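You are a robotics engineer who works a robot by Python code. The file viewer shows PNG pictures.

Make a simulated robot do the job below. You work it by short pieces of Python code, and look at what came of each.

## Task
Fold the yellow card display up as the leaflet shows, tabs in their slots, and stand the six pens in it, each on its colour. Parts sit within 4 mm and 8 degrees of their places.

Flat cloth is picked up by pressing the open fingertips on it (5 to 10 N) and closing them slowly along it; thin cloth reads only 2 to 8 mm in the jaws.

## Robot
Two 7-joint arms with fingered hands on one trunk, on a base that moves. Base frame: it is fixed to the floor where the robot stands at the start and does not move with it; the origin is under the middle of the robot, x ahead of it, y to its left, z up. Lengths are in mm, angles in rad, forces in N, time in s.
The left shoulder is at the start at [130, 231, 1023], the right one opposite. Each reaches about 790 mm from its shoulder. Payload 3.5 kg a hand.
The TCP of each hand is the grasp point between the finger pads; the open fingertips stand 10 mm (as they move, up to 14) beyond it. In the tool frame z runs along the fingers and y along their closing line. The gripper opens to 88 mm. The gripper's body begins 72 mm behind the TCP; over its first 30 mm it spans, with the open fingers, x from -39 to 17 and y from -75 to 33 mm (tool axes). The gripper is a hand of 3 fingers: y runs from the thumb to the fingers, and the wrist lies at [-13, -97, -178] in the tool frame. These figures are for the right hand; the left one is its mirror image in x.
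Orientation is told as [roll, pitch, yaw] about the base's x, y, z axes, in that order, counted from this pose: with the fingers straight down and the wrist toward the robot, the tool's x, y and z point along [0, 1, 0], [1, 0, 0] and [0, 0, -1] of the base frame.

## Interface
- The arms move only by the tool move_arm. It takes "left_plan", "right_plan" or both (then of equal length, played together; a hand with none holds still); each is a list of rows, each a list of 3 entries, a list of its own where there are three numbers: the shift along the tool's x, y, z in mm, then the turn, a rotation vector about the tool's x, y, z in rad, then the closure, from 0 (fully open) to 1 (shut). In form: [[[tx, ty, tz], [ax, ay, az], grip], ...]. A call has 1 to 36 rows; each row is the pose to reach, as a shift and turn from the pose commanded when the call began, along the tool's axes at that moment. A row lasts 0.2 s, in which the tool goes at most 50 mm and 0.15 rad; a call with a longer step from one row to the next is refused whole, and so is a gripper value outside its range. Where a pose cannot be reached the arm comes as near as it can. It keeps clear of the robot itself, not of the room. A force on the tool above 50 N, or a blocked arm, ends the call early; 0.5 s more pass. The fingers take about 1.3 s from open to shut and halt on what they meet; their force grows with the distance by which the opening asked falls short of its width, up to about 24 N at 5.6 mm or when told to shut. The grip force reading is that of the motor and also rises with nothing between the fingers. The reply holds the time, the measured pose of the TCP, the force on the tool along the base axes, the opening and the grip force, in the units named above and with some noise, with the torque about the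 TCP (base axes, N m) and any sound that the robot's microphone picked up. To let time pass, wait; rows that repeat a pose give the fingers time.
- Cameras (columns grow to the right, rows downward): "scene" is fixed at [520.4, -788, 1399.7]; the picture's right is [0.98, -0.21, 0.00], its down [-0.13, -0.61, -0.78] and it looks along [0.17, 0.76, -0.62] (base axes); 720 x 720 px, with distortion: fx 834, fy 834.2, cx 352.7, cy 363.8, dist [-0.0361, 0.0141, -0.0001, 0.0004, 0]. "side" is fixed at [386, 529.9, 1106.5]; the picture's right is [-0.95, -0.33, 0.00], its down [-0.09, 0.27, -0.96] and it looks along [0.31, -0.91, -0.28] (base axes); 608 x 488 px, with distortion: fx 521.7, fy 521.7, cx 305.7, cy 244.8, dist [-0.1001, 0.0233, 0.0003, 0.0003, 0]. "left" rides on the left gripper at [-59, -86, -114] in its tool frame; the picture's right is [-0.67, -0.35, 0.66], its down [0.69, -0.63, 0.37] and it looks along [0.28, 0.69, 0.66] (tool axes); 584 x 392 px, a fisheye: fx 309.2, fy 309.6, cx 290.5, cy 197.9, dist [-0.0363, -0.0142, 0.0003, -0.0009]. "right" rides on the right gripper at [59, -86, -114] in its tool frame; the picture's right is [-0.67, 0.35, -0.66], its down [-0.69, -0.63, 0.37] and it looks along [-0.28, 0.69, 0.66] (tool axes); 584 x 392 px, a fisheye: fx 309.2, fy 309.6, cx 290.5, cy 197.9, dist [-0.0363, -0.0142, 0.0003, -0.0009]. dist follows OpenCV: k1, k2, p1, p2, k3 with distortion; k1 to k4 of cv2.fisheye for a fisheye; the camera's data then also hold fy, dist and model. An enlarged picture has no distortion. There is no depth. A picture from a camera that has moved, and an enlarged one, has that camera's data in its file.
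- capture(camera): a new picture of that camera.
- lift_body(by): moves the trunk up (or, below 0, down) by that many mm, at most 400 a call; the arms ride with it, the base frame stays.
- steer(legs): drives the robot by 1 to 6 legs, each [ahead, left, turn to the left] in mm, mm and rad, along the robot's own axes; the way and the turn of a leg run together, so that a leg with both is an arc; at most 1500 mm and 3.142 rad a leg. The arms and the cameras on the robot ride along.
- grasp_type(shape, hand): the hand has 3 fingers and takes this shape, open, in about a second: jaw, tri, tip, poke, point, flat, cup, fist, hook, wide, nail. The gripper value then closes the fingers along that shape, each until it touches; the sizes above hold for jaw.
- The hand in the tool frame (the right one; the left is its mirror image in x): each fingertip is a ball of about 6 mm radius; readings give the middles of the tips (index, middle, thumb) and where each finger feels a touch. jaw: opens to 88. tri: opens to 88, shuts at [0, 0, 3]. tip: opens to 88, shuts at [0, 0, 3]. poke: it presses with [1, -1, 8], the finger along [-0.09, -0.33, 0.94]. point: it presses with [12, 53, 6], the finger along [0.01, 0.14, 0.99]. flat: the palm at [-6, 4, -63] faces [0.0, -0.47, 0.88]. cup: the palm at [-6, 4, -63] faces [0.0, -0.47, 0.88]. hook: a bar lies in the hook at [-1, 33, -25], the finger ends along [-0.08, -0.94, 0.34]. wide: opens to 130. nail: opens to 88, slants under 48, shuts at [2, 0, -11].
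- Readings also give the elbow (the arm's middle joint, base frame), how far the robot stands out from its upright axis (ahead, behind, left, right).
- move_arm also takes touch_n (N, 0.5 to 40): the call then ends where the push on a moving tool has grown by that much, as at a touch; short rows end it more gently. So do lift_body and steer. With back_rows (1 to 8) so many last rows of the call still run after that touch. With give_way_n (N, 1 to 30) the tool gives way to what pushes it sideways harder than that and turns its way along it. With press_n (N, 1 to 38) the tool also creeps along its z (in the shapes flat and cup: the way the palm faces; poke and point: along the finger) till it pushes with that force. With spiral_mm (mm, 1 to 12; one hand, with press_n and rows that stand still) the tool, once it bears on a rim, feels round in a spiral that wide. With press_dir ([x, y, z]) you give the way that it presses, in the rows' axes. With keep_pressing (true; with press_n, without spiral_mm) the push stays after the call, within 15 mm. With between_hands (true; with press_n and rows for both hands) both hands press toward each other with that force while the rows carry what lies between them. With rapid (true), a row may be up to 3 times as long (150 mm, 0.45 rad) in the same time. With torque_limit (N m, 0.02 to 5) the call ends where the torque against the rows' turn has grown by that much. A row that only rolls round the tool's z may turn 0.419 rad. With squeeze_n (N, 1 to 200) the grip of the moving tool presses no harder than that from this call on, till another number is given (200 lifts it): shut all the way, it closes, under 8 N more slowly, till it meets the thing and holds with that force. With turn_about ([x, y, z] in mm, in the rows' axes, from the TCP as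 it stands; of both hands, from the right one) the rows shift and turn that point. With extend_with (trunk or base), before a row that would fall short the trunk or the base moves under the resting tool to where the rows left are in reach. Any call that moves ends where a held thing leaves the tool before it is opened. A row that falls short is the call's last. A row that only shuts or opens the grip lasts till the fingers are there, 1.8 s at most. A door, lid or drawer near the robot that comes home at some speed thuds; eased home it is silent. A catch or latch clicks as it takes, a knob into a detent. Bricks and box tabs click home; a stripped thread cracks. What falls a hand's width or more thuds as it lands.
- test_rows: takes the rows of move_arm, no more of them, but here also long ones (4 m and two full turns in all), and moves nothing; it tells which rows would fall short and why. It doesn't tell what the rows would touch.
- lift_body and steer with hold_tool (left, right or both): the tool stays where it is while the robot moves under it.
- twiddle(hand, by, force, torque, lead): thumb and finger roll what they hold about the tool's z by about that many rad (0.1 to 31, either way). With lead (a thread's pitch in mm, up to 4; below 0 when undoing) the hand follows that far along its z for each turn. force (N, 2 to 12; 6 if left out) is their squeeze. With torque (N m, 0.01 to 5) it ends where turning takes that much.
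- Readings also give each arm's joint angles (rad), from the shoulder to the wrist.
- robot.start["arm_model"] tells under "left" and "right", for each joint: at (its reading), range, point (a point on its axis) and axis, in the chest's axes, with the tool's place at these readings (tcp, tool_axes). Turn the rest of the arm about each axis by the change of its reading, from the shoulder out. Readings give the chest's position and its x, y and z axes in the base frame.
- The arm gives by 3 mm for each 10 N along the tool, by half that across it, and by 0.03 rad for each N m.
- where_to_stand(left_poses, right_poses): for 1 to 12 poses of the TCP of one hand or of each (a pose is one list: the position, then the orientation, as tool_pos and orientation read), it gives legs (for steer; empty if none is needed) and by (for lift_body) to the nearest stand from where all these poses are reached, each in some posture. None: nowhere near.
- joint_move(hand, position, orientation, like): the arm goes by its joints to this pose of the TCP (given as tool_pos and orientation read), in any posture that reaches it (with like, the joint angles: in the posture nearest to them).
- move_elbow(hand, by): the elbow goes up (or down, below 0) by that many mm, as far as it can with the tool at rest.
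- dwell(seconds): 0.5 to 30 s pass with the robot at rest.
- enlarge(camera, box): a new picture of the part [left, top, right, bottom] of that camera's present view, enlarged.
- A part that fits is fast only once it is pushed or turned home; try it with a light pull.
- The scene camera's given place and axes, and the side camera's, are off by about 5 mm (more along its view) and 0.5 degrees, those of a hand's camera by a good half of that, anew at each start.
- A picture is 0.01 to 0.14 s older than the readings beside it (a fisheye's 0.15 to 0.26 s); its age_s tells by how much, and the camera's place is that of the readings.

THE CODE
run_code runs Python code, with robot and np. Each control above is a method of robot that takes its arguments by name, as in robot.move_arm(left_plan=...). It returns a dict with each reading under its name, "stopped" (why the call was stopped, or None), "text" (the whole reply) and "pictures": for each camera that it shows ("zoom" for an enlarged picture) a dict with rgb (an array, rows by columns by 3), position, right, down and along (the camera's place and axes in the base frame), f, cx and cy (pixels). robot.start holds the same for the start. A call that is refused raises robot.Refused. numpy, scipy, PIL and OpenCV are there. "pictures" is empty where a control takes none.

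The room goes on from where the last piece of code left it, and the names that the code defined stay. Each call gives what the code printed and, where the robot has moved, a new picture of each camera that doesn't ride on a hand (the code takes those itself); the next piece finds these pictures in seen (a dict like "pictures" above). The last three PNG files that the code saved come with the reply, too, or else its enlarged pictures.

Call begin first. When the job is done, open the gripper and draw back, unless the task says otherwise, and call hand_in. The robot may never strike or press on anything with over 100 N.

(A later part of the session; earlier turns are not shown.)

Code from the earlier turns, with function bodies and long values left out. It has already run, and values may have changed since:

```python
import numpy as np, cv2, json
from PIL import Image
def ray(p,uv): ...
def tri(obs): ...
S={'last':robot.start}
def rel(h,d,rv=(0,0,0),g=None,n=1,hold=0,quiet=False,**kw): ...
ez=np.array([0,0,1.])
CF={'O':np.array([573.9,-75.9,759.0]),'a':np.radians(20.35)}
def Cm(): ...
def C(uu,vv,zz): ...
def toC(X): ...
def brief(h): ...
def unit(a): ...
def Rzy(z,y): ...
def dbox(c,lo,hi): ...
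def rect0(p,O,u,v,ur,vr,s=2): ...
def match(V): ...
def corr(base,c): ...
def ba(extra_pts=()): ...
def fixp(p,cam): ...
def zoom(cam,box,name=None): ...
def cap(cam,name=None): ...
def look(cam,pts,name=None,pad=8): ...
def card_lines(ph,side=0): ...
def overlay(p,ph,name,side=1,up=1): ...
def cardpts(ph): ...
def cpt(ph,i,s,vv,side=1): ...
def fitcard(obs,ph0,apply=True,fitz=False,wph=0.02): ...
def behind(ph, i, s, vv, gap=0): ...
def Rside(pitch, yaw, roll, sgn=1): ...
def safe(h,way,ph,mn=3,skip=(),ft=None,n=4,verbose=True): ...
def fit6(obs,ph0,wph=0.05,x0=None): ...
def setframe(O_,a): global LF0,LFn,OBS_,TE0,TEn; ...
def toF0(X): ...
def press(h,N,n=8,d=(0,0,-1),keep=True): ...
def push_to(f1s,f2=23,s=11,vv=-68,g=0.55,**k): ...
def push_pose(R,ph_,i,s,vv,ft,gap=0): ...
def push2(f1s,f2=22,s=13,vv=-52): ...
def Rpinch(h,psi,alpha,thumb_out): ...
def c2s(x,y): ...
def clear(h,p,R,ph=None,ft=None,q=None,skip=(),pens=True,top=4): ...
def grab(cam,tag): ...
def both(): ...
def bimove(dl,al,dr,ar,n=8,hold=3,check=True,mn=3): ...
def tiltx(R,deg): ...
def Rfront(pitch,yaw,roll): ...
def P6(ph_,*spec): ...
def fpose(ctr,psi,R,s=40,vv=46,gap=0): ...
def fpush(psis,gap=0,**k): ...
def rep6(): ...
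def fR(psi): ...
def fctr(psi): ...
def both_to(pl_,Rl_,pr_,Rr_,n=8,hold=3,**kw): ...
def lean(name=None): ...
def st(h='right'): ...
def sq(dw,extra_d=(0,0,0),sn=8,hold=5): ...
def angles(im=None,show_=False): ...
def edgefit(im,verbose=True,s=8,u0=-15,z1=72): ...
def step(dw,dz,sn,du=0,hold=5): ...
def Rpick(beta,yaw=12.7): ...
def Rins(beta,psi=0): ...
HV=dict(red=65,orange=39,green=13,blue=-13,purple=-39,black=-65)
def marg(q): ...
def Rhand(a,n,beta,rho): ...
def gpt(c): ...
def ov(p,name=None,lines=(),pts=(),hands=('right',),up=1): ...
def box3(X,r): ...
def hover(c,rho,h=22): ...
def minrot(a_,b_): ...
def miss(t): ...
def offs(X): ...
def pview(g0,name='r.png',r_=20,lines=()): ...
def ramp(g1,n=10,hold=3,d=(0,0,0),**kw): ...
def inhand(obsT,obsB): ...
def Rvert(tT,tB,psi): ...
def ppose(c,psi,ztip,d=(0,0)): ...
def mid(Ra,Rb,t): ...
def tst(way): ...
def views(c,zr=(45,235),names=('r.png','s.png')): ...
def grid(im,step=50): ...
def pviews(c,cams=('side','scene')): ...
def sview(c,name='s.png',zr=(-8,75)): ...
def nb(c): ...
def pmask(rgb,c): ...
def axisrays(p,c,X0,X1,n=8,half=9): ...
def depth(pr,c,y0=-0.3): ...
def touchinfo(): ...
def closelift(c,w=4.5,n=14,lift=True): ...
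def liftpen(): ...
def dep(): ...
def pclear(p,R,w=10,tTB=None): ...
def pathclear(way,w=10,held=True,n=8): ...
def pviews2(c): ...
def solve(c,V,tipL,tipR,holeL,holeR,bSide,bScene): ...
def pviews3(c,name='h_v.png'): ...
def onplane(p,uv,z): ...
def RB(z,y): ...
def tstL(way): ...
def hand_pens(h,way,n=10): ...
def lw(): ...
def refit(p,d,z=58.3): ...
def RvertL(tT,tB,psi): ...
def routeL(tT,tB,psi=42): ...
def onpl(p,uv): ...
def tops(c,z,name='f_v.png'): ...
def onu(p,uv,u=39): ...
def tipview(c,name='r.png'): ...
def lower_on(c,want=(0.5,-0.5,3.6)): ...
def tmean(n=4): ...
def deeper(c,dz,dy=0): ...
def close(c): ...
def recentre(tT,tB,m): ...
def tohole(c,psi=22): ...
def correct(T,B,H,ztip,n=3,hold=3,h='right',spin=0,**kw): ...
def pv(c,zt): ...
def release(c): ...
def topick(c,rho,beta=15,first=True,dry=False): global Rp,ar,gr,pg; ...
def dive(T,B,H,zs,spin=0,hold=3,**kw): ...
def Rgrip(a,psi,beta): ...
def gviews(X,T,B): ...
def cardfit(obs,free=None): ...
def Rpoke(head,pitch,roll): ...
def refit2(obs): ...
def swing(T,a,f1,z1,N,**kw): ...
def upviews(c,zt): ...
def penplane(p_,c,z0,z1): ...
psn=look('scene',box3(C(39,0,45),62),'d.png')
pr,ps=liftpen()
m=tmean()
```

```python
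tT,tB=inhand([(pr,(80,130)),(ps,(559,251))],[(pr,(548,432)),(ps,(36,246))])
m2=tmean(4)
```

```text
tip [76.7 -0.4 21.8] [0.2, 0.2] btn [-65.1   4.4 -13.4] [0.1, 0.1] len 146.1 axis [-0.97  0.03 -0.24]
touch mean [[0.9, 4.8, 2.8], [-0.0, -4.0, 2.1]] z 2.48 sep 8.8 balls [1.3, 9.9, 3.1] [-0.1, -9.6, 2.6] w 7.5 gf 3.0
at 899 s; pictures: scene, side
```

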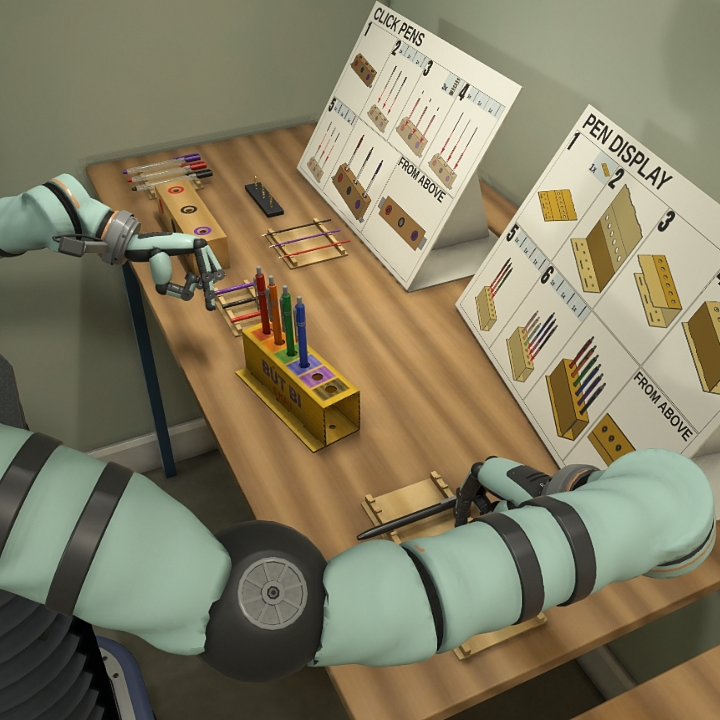

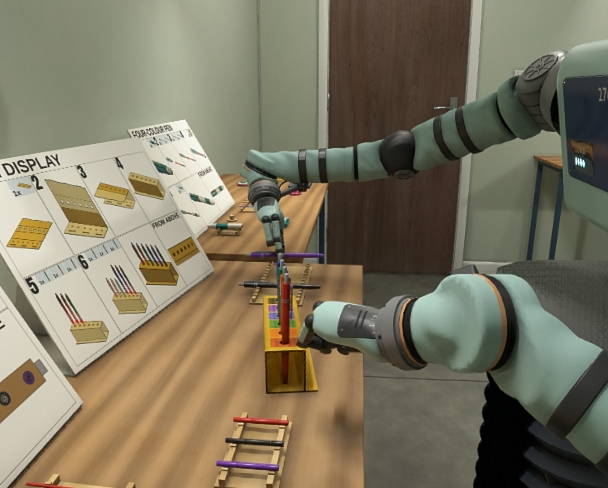

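```python
tT,tB=recentre(tT,tB,(m+m2)/2)
ok=tohole('purple',psi=20); print(ok)
if ok: V=pviews2('purple')
```

```text
worst ('thumbtip/pens', 30.0) q [ 0.39  0.1  -0.07  2.02  1.59 -1.43 -1.76]
every row is in reach (np.float64(10.9), 'blue', 'button', [1.0, 13.0, 1.0]) down: (np.float64(3.8), 'blue', 'clip', [2.0, 20.0, -6.0])
bottom [('camera/pens', 8.0), ('thumbtip/p2', 14.0), ('indextip/p2', 14.0), ('index/p2', 15.0)]
right tcp [ 40.24 -37.55 155.38] tips [[39.9, -28.1, 154.7], [2.3, -54.5, 173.0], [45.5, -46.8, 155.0]] F [-0.03  0.29 -0.21] q [0.407, 0.213, -0.157, 2.019, 1.574, -1.278, -1.768] elb [-336.83 -230.93   65.58]
r tcp [ 40.24 -37.55 155.38] tip0 [ 39.92 -28.09 154.66] F [-0.03  0.29 -0.21] w 7.9 touch [[0.3, 4.8, 2.1], None, [-0.1, -4.6, 1.6]] press None
worst ('camera/pens', 5.0) q [ 0.31  0.14 -0.15  1.83  1.63 -1.22 -2.09]
descent safe True
True
hand pics (584, 584, 3) pred tip [264. 228.] [412. 367.]
fixed pics (720, 608, 3) pred btn [317. 161.] [361. 271.]
at 905 s; pictures: scene, side, h_v.png, f_v.png
```

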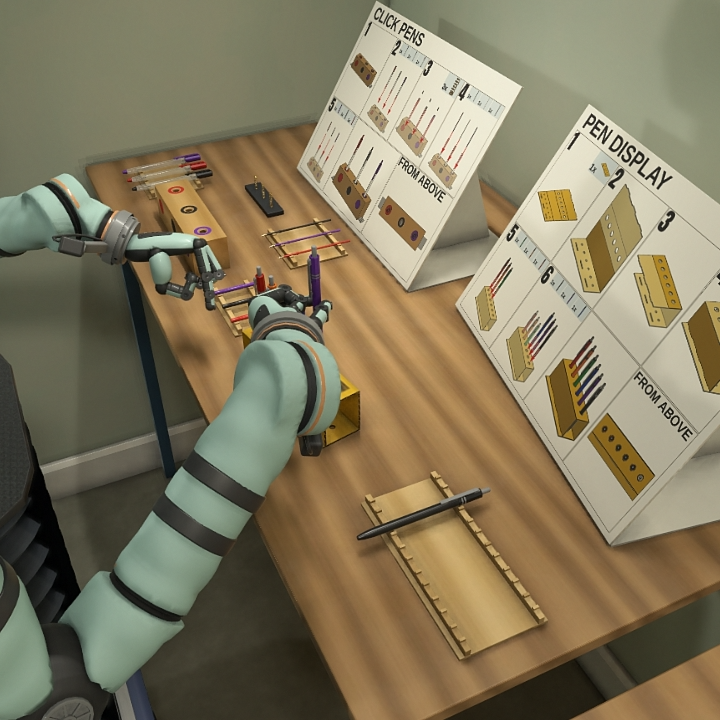

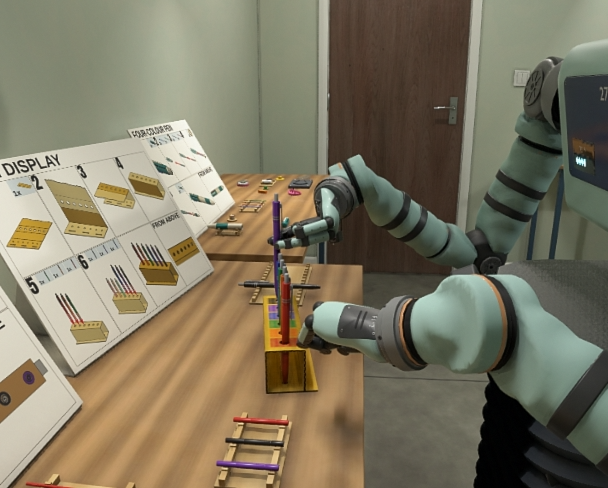

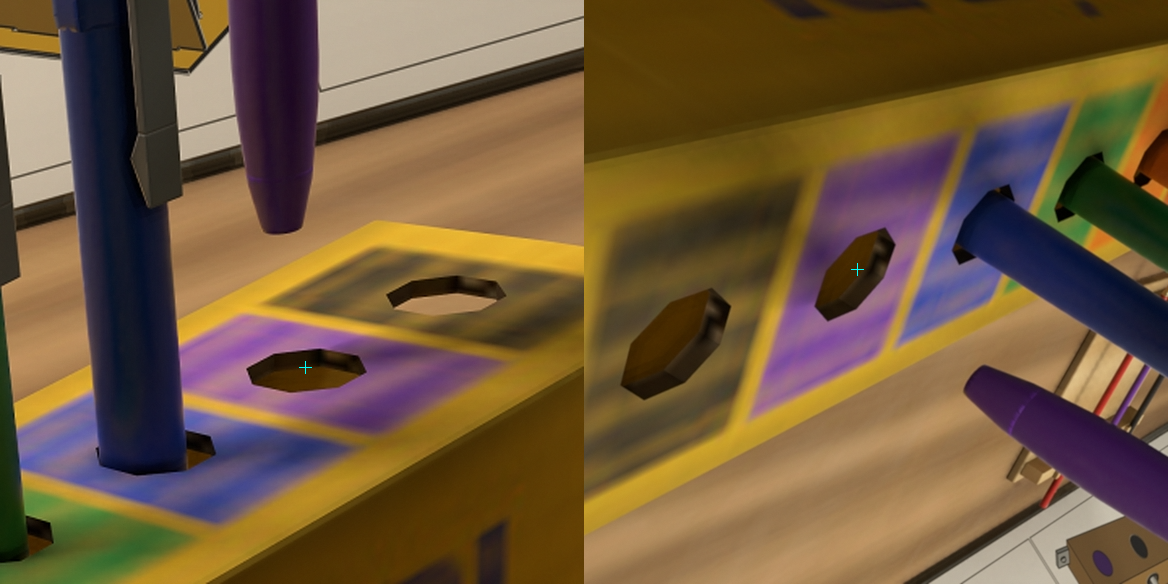

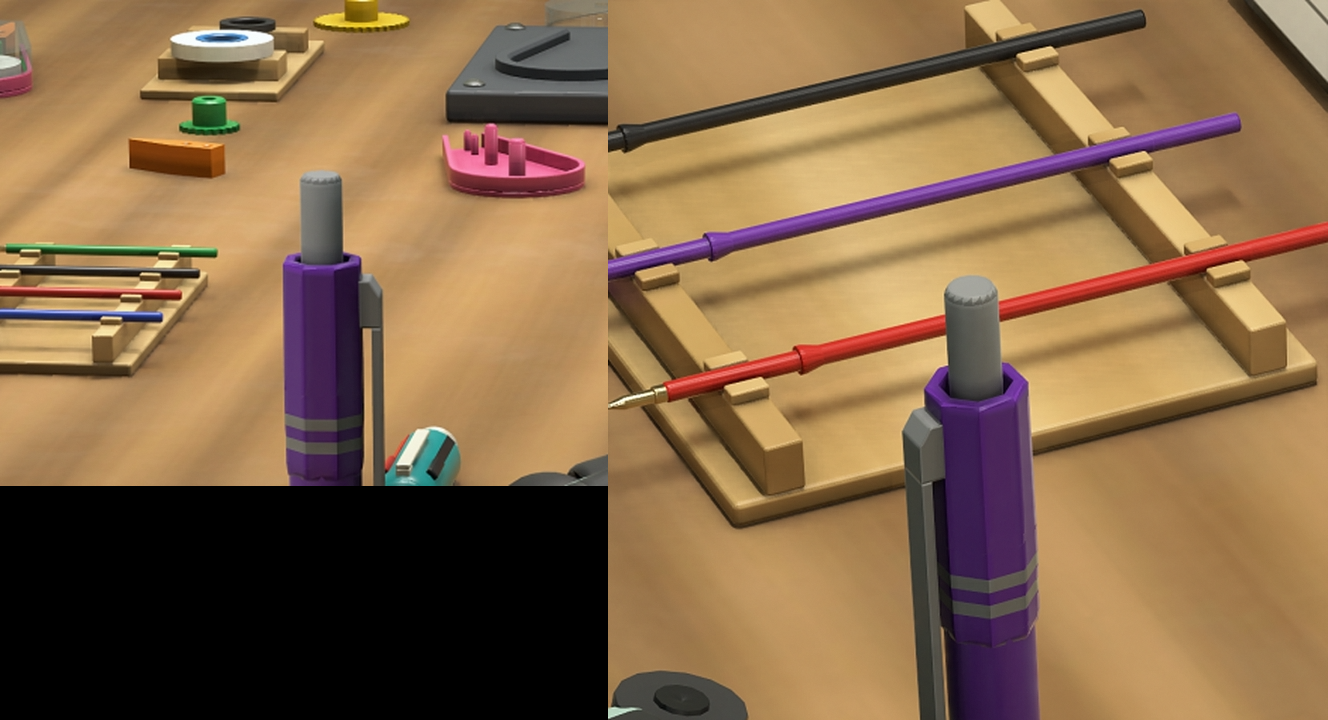

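```python
T,B,H=solve('purple',V,(281,229),(390,380),(307,370.5),(270.5,274),(321,177),(363,288))
r=dive(T,B,H,[72,66,60,54,45,36,27,19,12],hold=3)
V=pv('purple',12)
```

```text
T [ 42.56 -39.68  74.85] [0.5, 0.5] H [ 39.28 -39.29  57.77] [0.4, 0.4] 
T rel [ 42.28 -39.32  75.35] B [ 42.24 -36.68 219.94] [0.3, 0.3] len 144.6
shift [ -3.3  -1.1 -63.3] turn [ 1.  0. -0.]
r tcp [ 35.89 -40.23  94.98] tip0 [ 35.59 -30.76  94.47] F [0.01 0.31 0.  ] w 7.9 touch [[0.8, 4.6, 2.1], None, [0.4, -4.3, 1.5]] press None
at 908 s; pictures: scene, side, h_v.png, f_v.png
```

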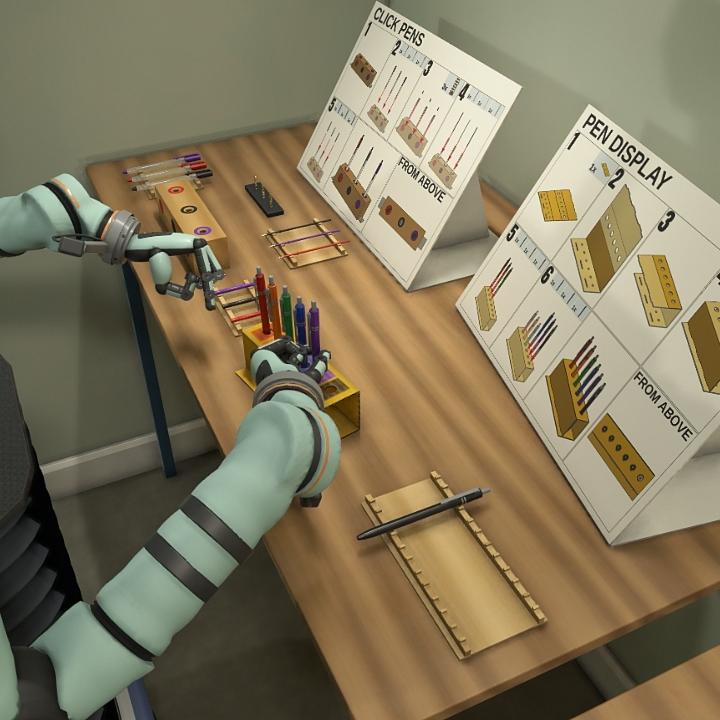

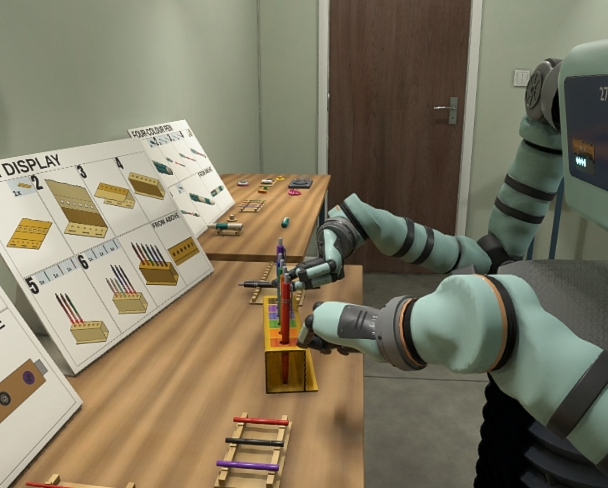

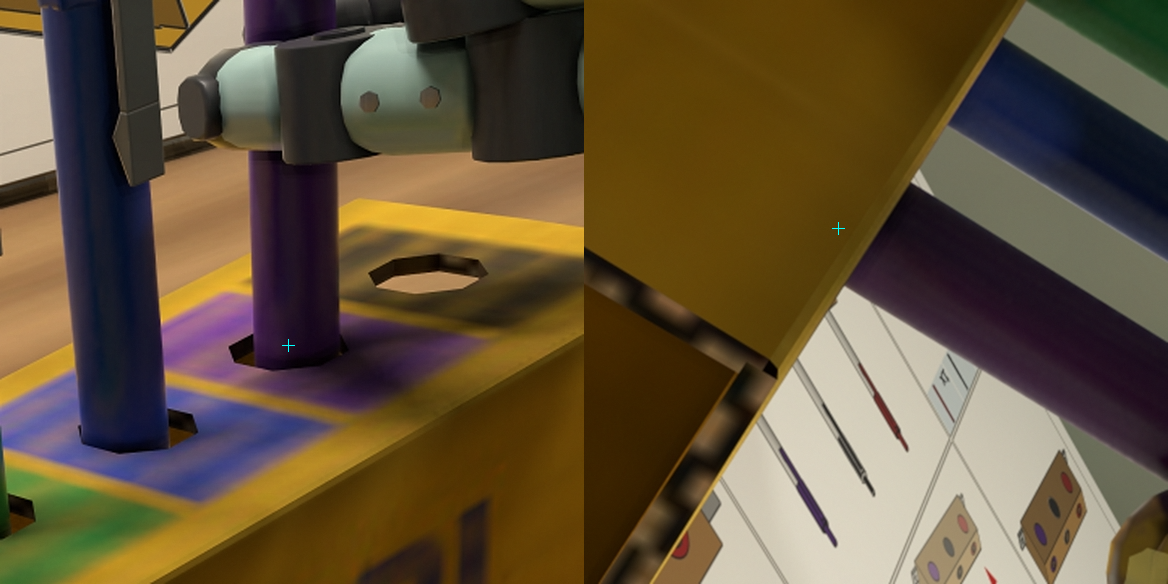

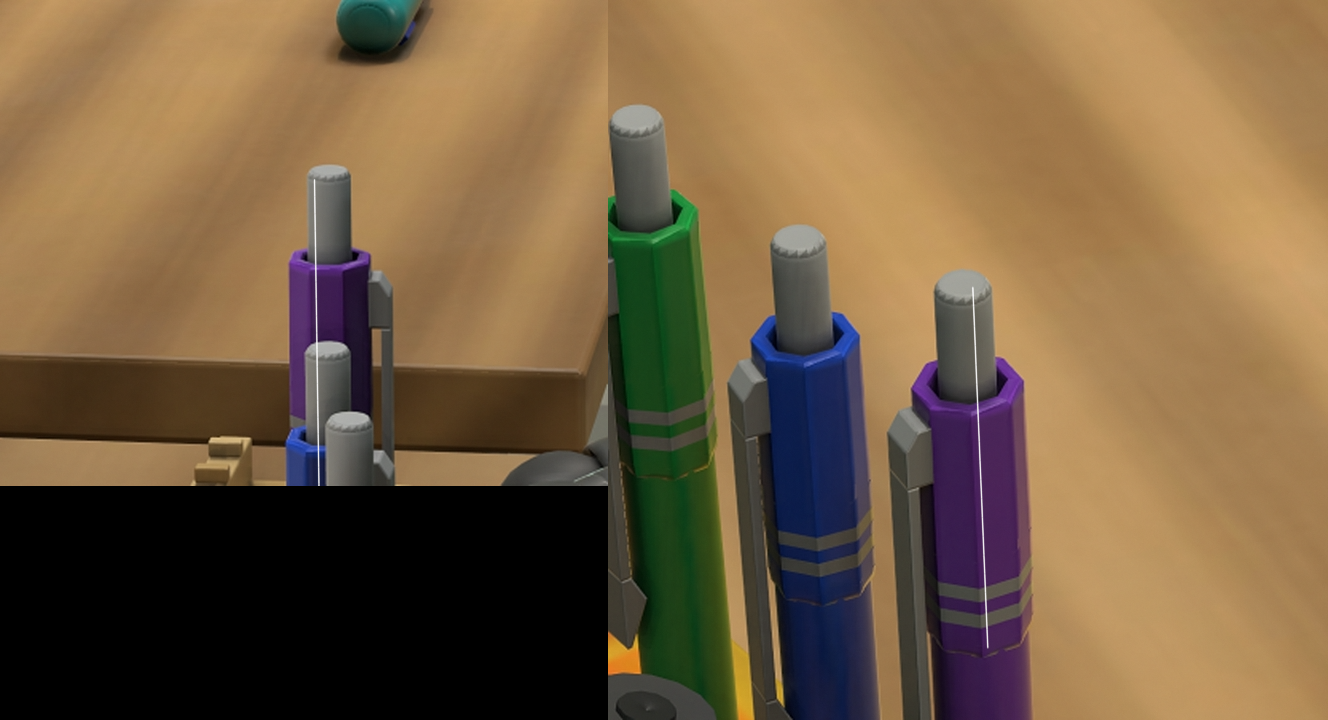

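```python
B,rB=tri([(V['side'],(329,171)),(V['scene'],(963-608,283))]); print('B',toC(B),rB)
def tipest(c,V,B,penL,holeL,edgesR=None):
    H=C(39,HV[c],58.3); oL,dh=ray(V['left'],holeL); _,dp=ray(V['left'],penL); dist=np.linalg.norm(H-oL)
    nL=unit(np.cross(dh,ez)); off=(dp-dh)@nL*dist; print('left: offset %.2f along'%off,(Cm().T@nL).round(2))
    A=[(Cm().T@nL)[:2]]; b=[off]
    if edgesR is not None:
        ds=[unit(ray(V['right'],e0)[1]+ray(V['right'],e1)[1]) for e0,e1 in edgesR]; n_=unit(np.cross(ds[0],ds[-1])); nc=Cm().T@n_
        # pen axis (B-P) lies in the plane
        Bc=toC(B); A.append(nc[:2]); b.append(nc@(Bc-np.array([39,HV[c],58.3]))); print('right plane',nc.round(4).tolist(),'abs offset',(ray(V['right'],edgesR[0][0])[0]-H)@n_)
    else:
        n2=np.array([-A[0][1],A[0][0]]); A.append(n2); b.append(n2@(toC(B)[:2]-[39,HV[c]])*0.6)
    x=np.linalg.solve(np.array(A),np.array(b)); P=C(39+x[0],HV[c]+x[1],58.3); a_=unit(B-P); T=B-a_*146.3; print('at hole',x.round(2),'tip',toC(T)); return T
T=tipest('purple',V,B,(297.5,352),(289.5,352),[((911-584,184),(845-584,286)),((1167-584,339),(1105-584,447))])
T0=tipest('purple',V,B,(297.5,352),(289.5,352))
tipview('purple')
```

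```text
B [ 37.6  -39.4  159.19] [0.3, 0.3]
left: offset 0.84 along [-0.8 -0.6  0. ]
right plane [0.8088, -0.588, 0.0123] abs offset -1.1734126858406797
at hole [-0.31 -1.  ] tip [ 39.19 -40.27  12.9 ]
left: offset 0.84 along [-0.8 -0.6  0. ]
at hole [-0.86 -0.26] tip [ 38.38 -39.19  12.89]
at 908 s; pictures: r.png
```

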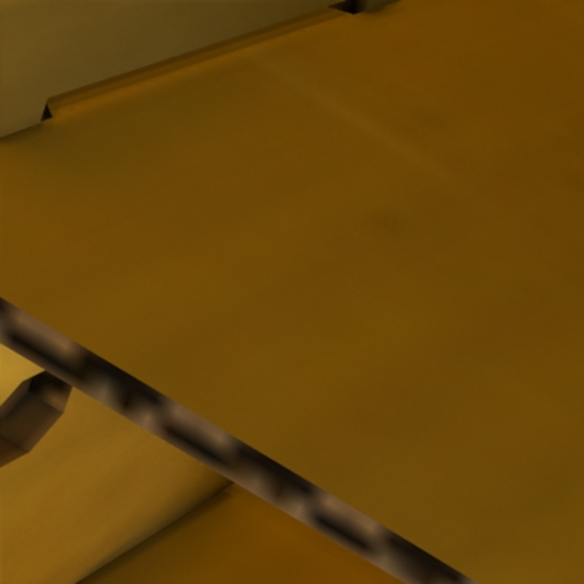

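```python
Tm=(T+T0)/2; H=C(39.3,-38.7,58.3)
r=dive(Tm,B,H,[10,7,4.5,2.5,1,-0.3],hold=2,touch_n=1.2)
V=tops('purple',146.7)
```

```text
shift [  1.2   0.8 -13.2] turn [ 0.1  0.5 -0. ]
  > stopped in row 6 (right hand): the force on the tool changed by as much as was asked; the commanded pose now lies on the row's line, as far along as the tool got
r tcp [ 37.55 -38.45  83.78] tip0 [ 37.24 -28.97  83.25] F [-0.36 -0.82  0.6 ] w 7.9 touch [[0.9, 4.0, 2.5], None, [0.2, -5.4, 0.8]] press None
at 909 s; pictures: scene, side, f_v.png
```

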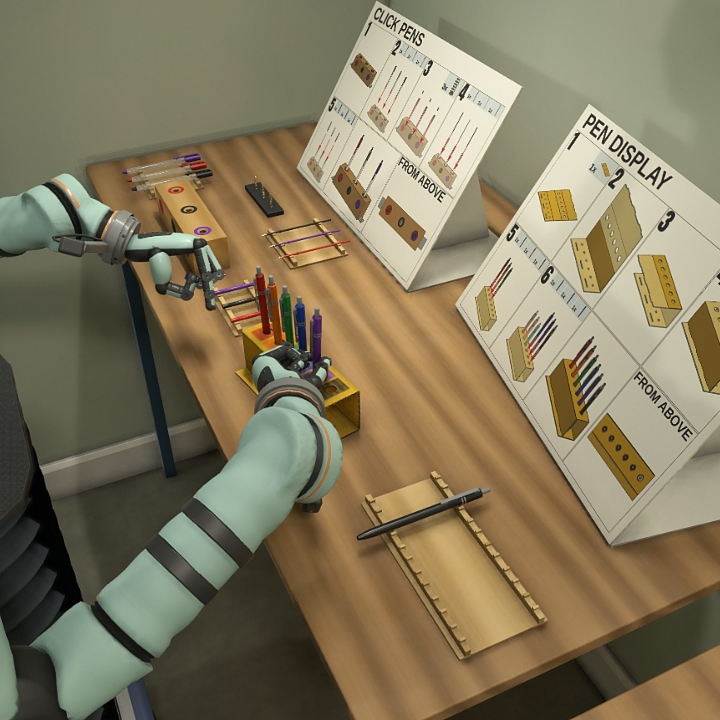

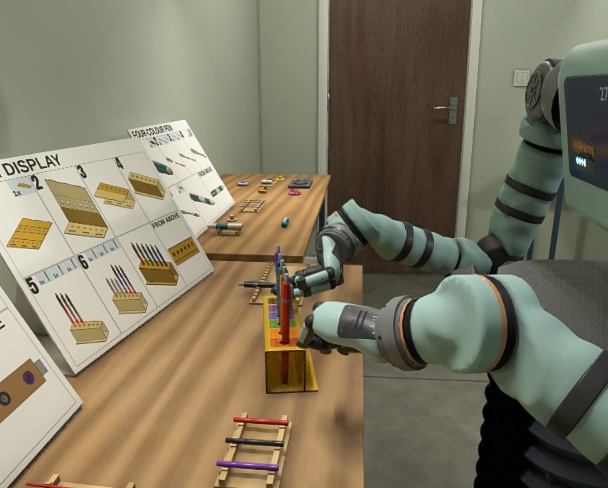

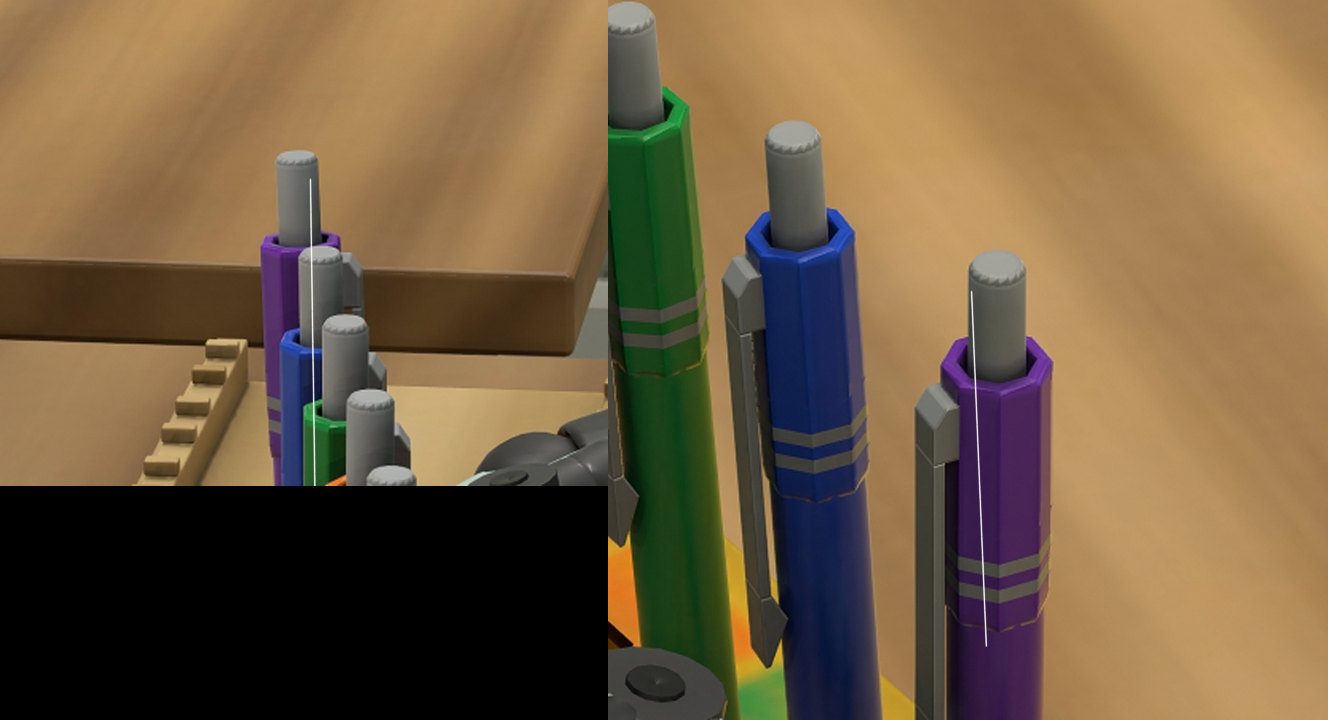

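```python
B,rB=tri([(V['side'],(297,157)),(V['scene'],(997-608,264))]); print('B',toC(B),rB)
V=pv('purple',2.5)
print(S['last']['text'][S['last']['text'].find('right_tool_pos'):][:400])
```

```text
B [ 40.9  -40.2  149.19] [0.3, 0.3]
right_tool_pos: [629.7, -90.2, 842.0]
right_orientation: [-1.321, -0.056, 2.322]
right_contact_force: [0.0, -0.9, 0.6]
right_wrist_torque: [-0.01, -0.01, 0.01]
right_grip_width: 7.9
right_grasp_force: 3.3
right_shape: tip
right_fingertips: [[0.3, 9.0, 3.0], [-7.1, -2.8, -44.5], [0.0, -9.2, 1.6]]
right_touch: [[0.9, 4.0, 2.5], -, [0.2, -5.4, 0.8]]
right_joint angles: [0.309, 0.208, -0.201, 1.866, 1
at 909 s; pictures: h_v.png, f_v.png
```

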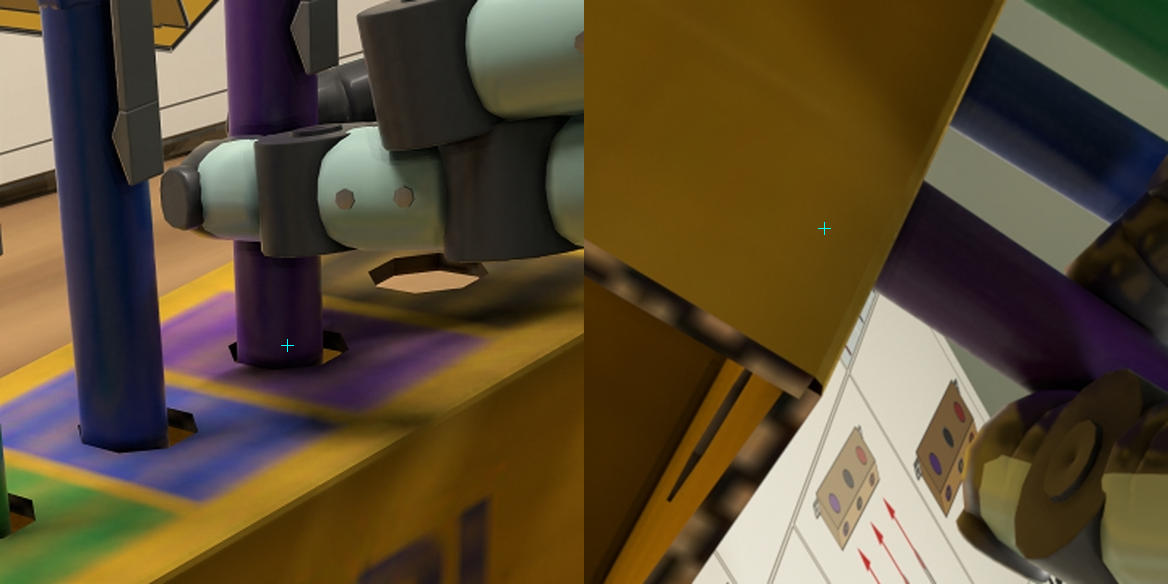

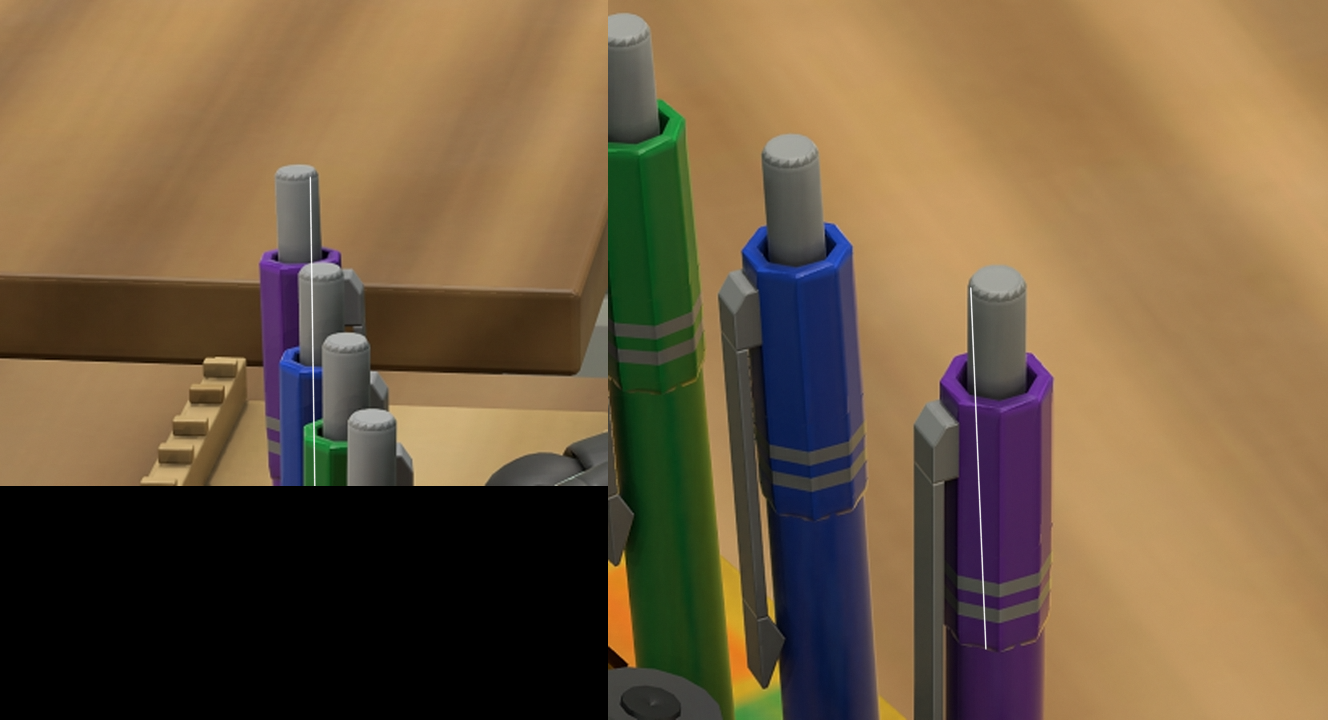

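```python
T=tipest('purple',V,B,(280,352),(289.5,352),[((925-584,182),(877-584,291)),((1066-584,275),(1020-584,383))])
pz=look('right',np.r_[box3(C(39,-39,75),8),box3(C(39,-39,145),8)],pad=2); ov(pz,'r.png',lines=[(C(39,-39,0),C(39,-39,149)),(C(39,-13,0),C(39.5,-8.9,146.7))],hands=())
pq=look('scene',np.r_[box3(C(39,-39,58),12),box3(C(39,-39,145),8)],pad=2); ov(pq,'d.png',lines=[(C(39,-39,0),C(39,-39,149))],hands=())
```

```text
left: offset -1.01 along [-0.8 -0.6  0. ]
right plane [0.8126, -0.5823, -0.0232] abs offset -2.604782990699068
at hole [0.7  0.74] tip [ 38.97 -37.08   2.93]
at 909 s; pictures: r.png, d.png
```

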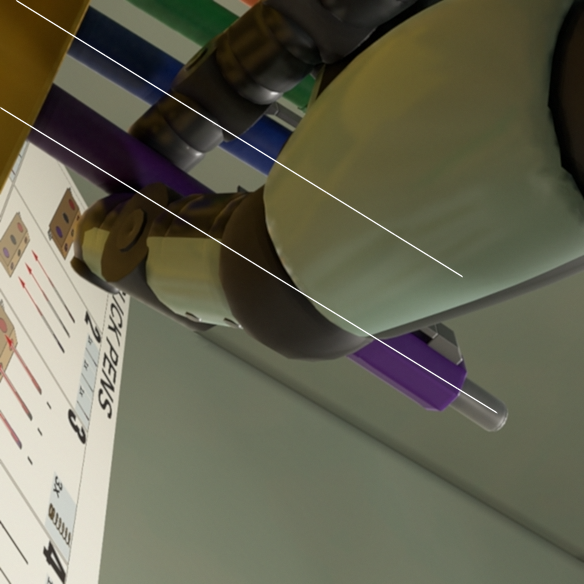

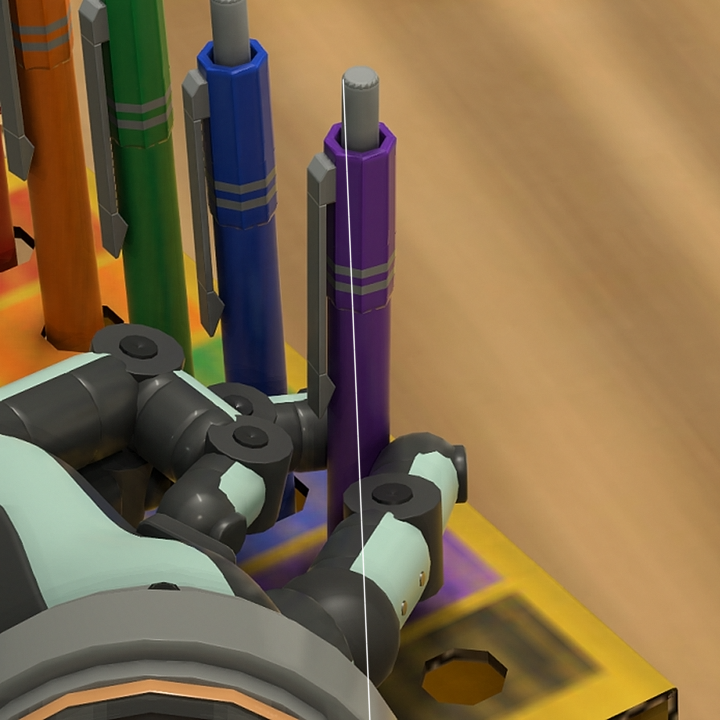

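```python
T=C(38.0,-37.0,2.9); H=C(39.2,-38.9,58.3)
r=dive(T,B,H,[4.8,4.8],hold=1)
r=rel('right',(0,0,-5.3),n=5,hold=2,touch_n=1.2,quiet=True); brief('right')
V=pv('purple',0.4)
```

```text
shift [-0.4 -0.1  1.9] turn [-1.3 -1.1  0. ]
r tcp [ 37.09 -39.23  86.78] tip0 [ 36.79 -29.77  86.06] F [ 0.12 -0.05 -0.1 ] w 7.9 touch [[1.5, 5.4, 2.4], None, [-0.1, -3.9, 1.7]] press None
r tcp [ 36.41 -39.04  82.38] tip0 [ 36.12 -29.58  81.7 ] F [-0.27 -0.12  0.95] w 7.9 touch [[1.2, 5.9, 2.5], None, [0.0, -3.2, 2.5]] press None
at 912 s; pictures: scene, side, h_v.png, f_v.png
```

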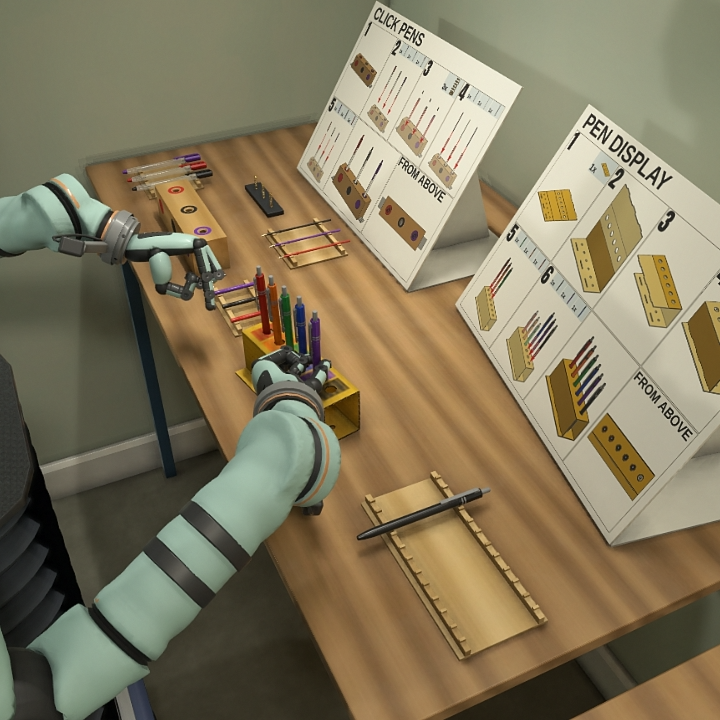

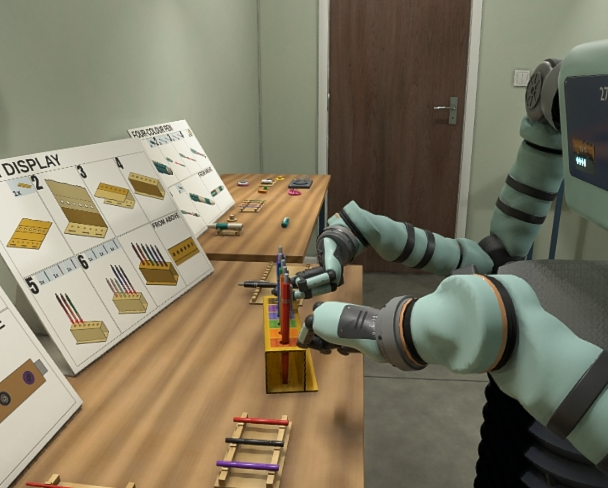

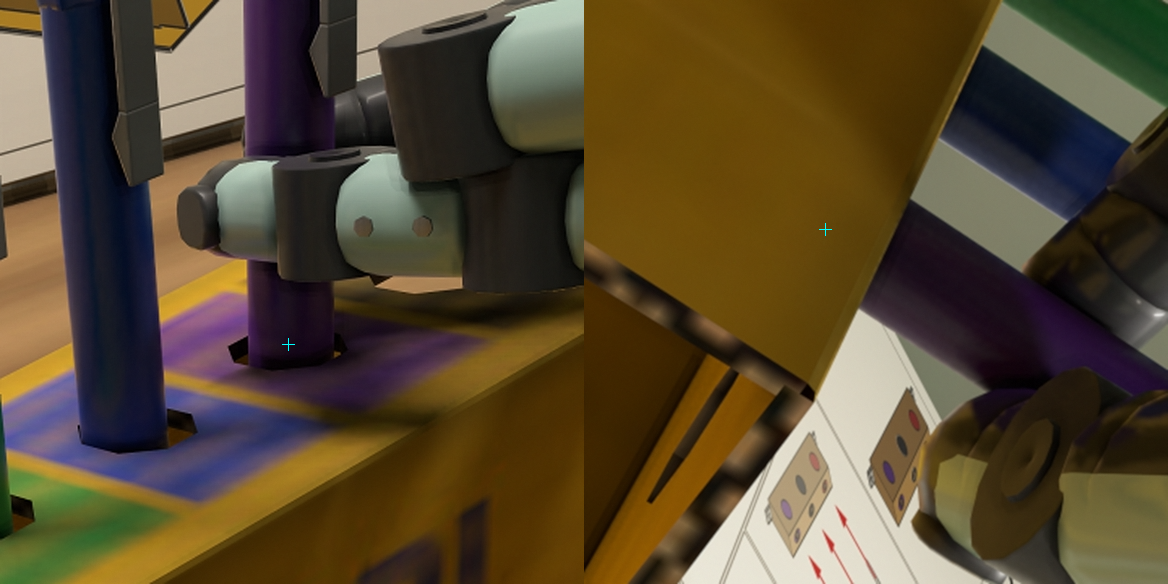

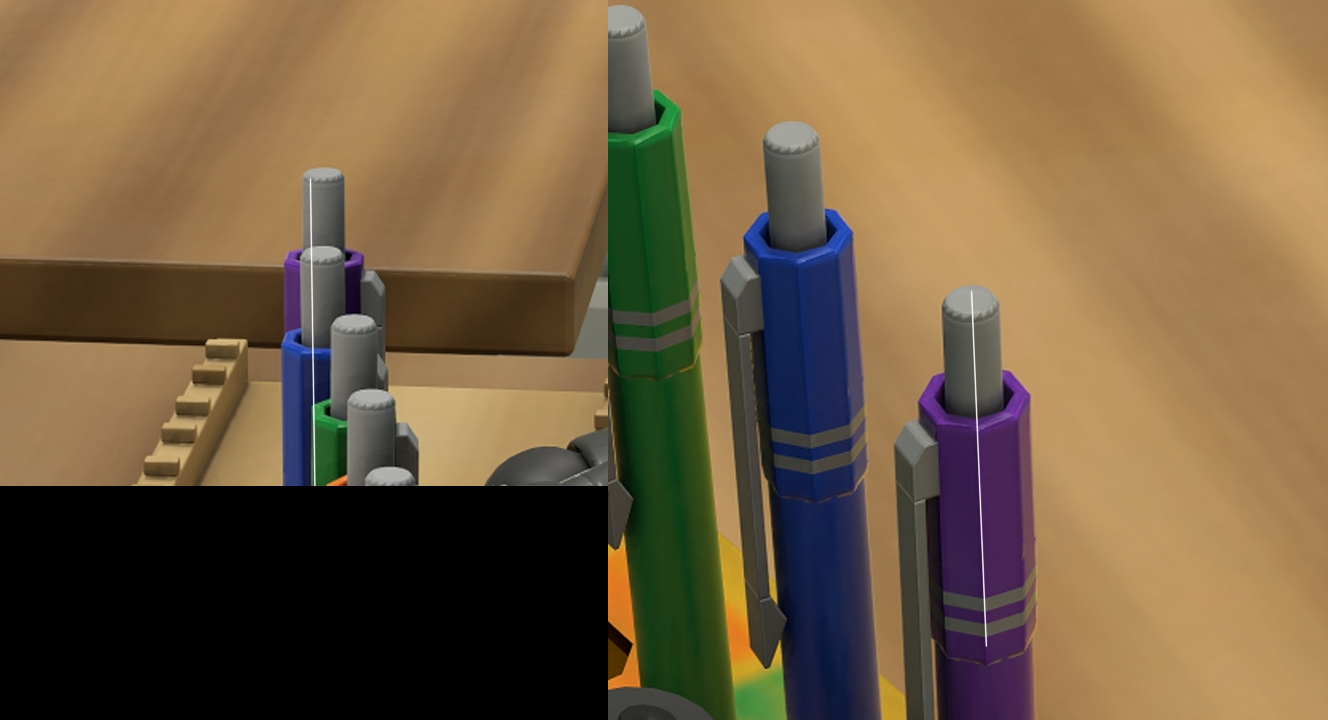

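```python
B,rB=tri([(V['side'],(323,174)),(V['scene'],(971-608,299))]); print('B',toC(B),rB)
if toC(B)[2]<147.4:
    print(release('purple')); brief('right')
    for rho,beta in [(14,15),(17,15),(20,15),(14,18)]: topick('black',rho,beta,dry=True)
    V=tops('purple',146.7)
```

```text
B [ 37.77 -40.53 146.85] [0.3, 0.3]
t 914.7 gf 0.0 r tcp [ 37.74 -40.5   81.38] tip0 [ 36.31 -26.26  81.25] F [ 0.12 -0.37 -0.15] w 17.6 touch None press None
    [-0.2, 13.9, 3.4] [-0.6, -15.1, 1.5]
r tcp [  7.21 -50.77  98.18] tip0 [  5.79 -36.53  98.05] F [-0.23  0.21  0.3 ] w 17.6 touch None press None
worst ('thumbtip/p2', 47.0) q [ 0.37  0.48 -0.02  2.03  1.9  -1.25 -1.85]
(np.float64(19.3), 'purple', 'clip', [0.0, 17.0, 2.0]) every row is in reach
True
r tcp [  20.3  -130.5   176.08] tip0 [  17.4  -113.5   176.36] F [ 0.53  0.2  -1.3 ] w 23.3 touch None press None
14 15 every row is in reach
17 15 every row is in reach
20 15 every row is in reach
14 18 every row is in reach
at 918 s; pictures: scene, side, f_v.png
```

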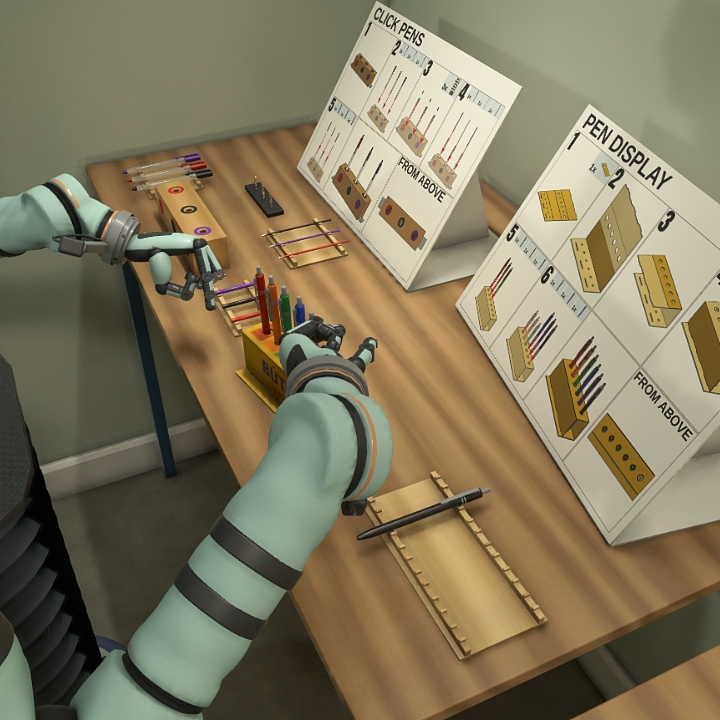

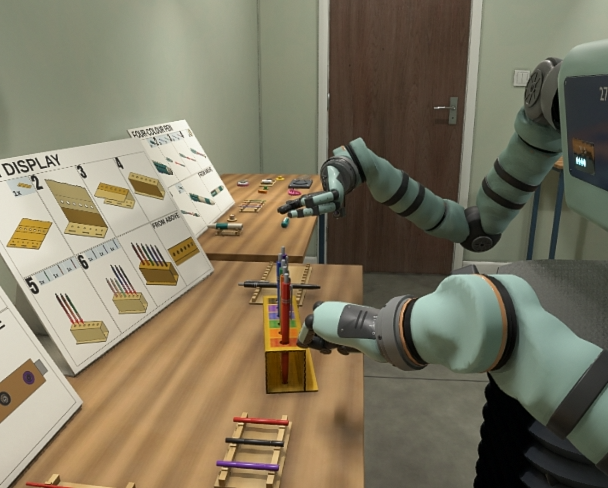

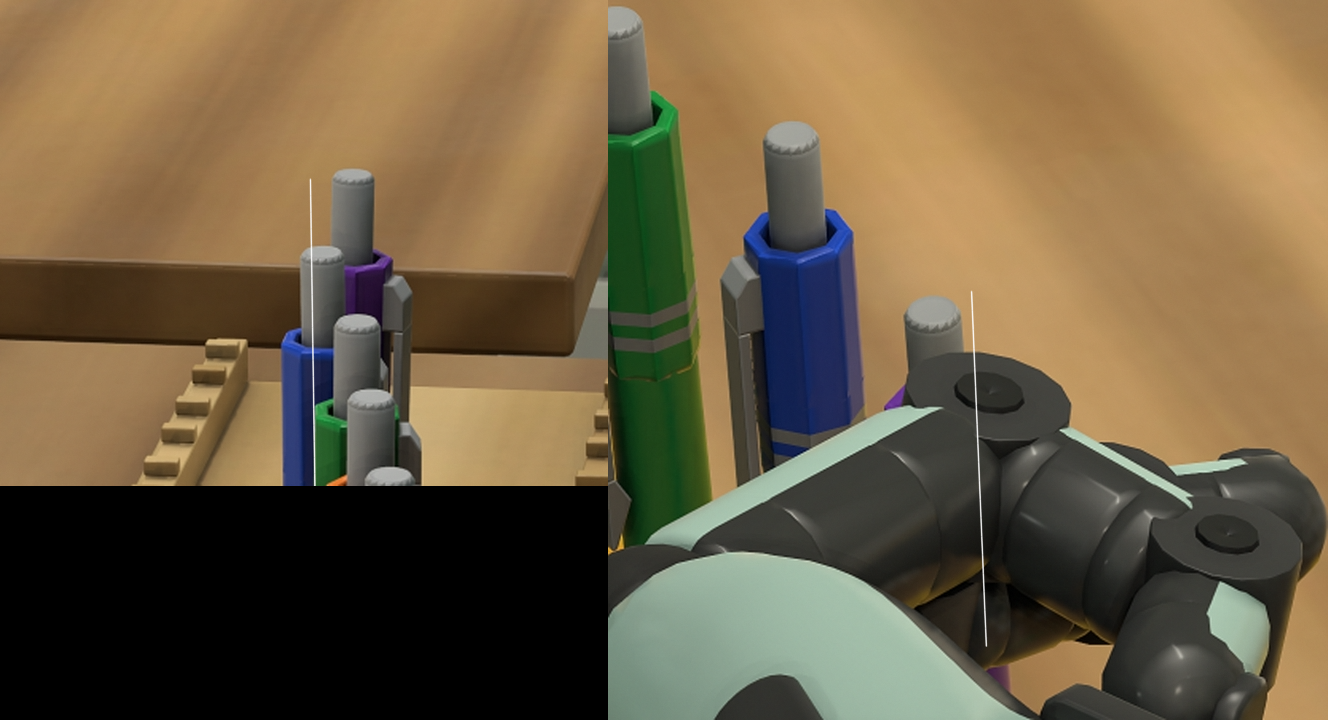

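```python
ok=topick('black',15,16); print(ok)
if ok:
    tipview('purple','t.png')
    psn=look('scene',box3(C(39,0,45),62),'d.png')
    pr=lower_on('black',want=(0.5,-0.5,3.8))
    a_=np.array(Image.open('t.png')); b_=np.array(Image.open('r.png')); Image.fromarray(np.hstack([a_,b_])).save('r.png')
```

```text
15 16 every row is in reach
worst ('thumbtip/pens', 43.0) q [ 1.06  0.76 -0.62  0.92  2.64 -1.98 -0.65]
right tcp [  41.87 -234.39   42.48] tips [[42.7, -219.3, 42.3], [57.2, -249.5, 76.6], [38.0, -246.1, 36.4]] F [-0.08  0.08 -0.1 ] q [1.026, 0.73, -0.635, 0.876, 2.581, -1.936, -0.745] elb [-209.9  -349.4   227.88]
True
r tcp [  43.15 -233.97   22.58] tip0 [  43.95 -218.91   22.38] F [-0.   -0.28 -0.11] w 12.7 touch None press None
pen in tool [ 1.4 -1.8  5.4] [1.0, 14.4, 4.4] [-0.2, -14.8, 2.9]
n 8 w 8.5 pen depth z=7.7 if centred (dz/dy 1.57)
at 926 s; pictures: scene, side, d.png, s.png, r.png
```

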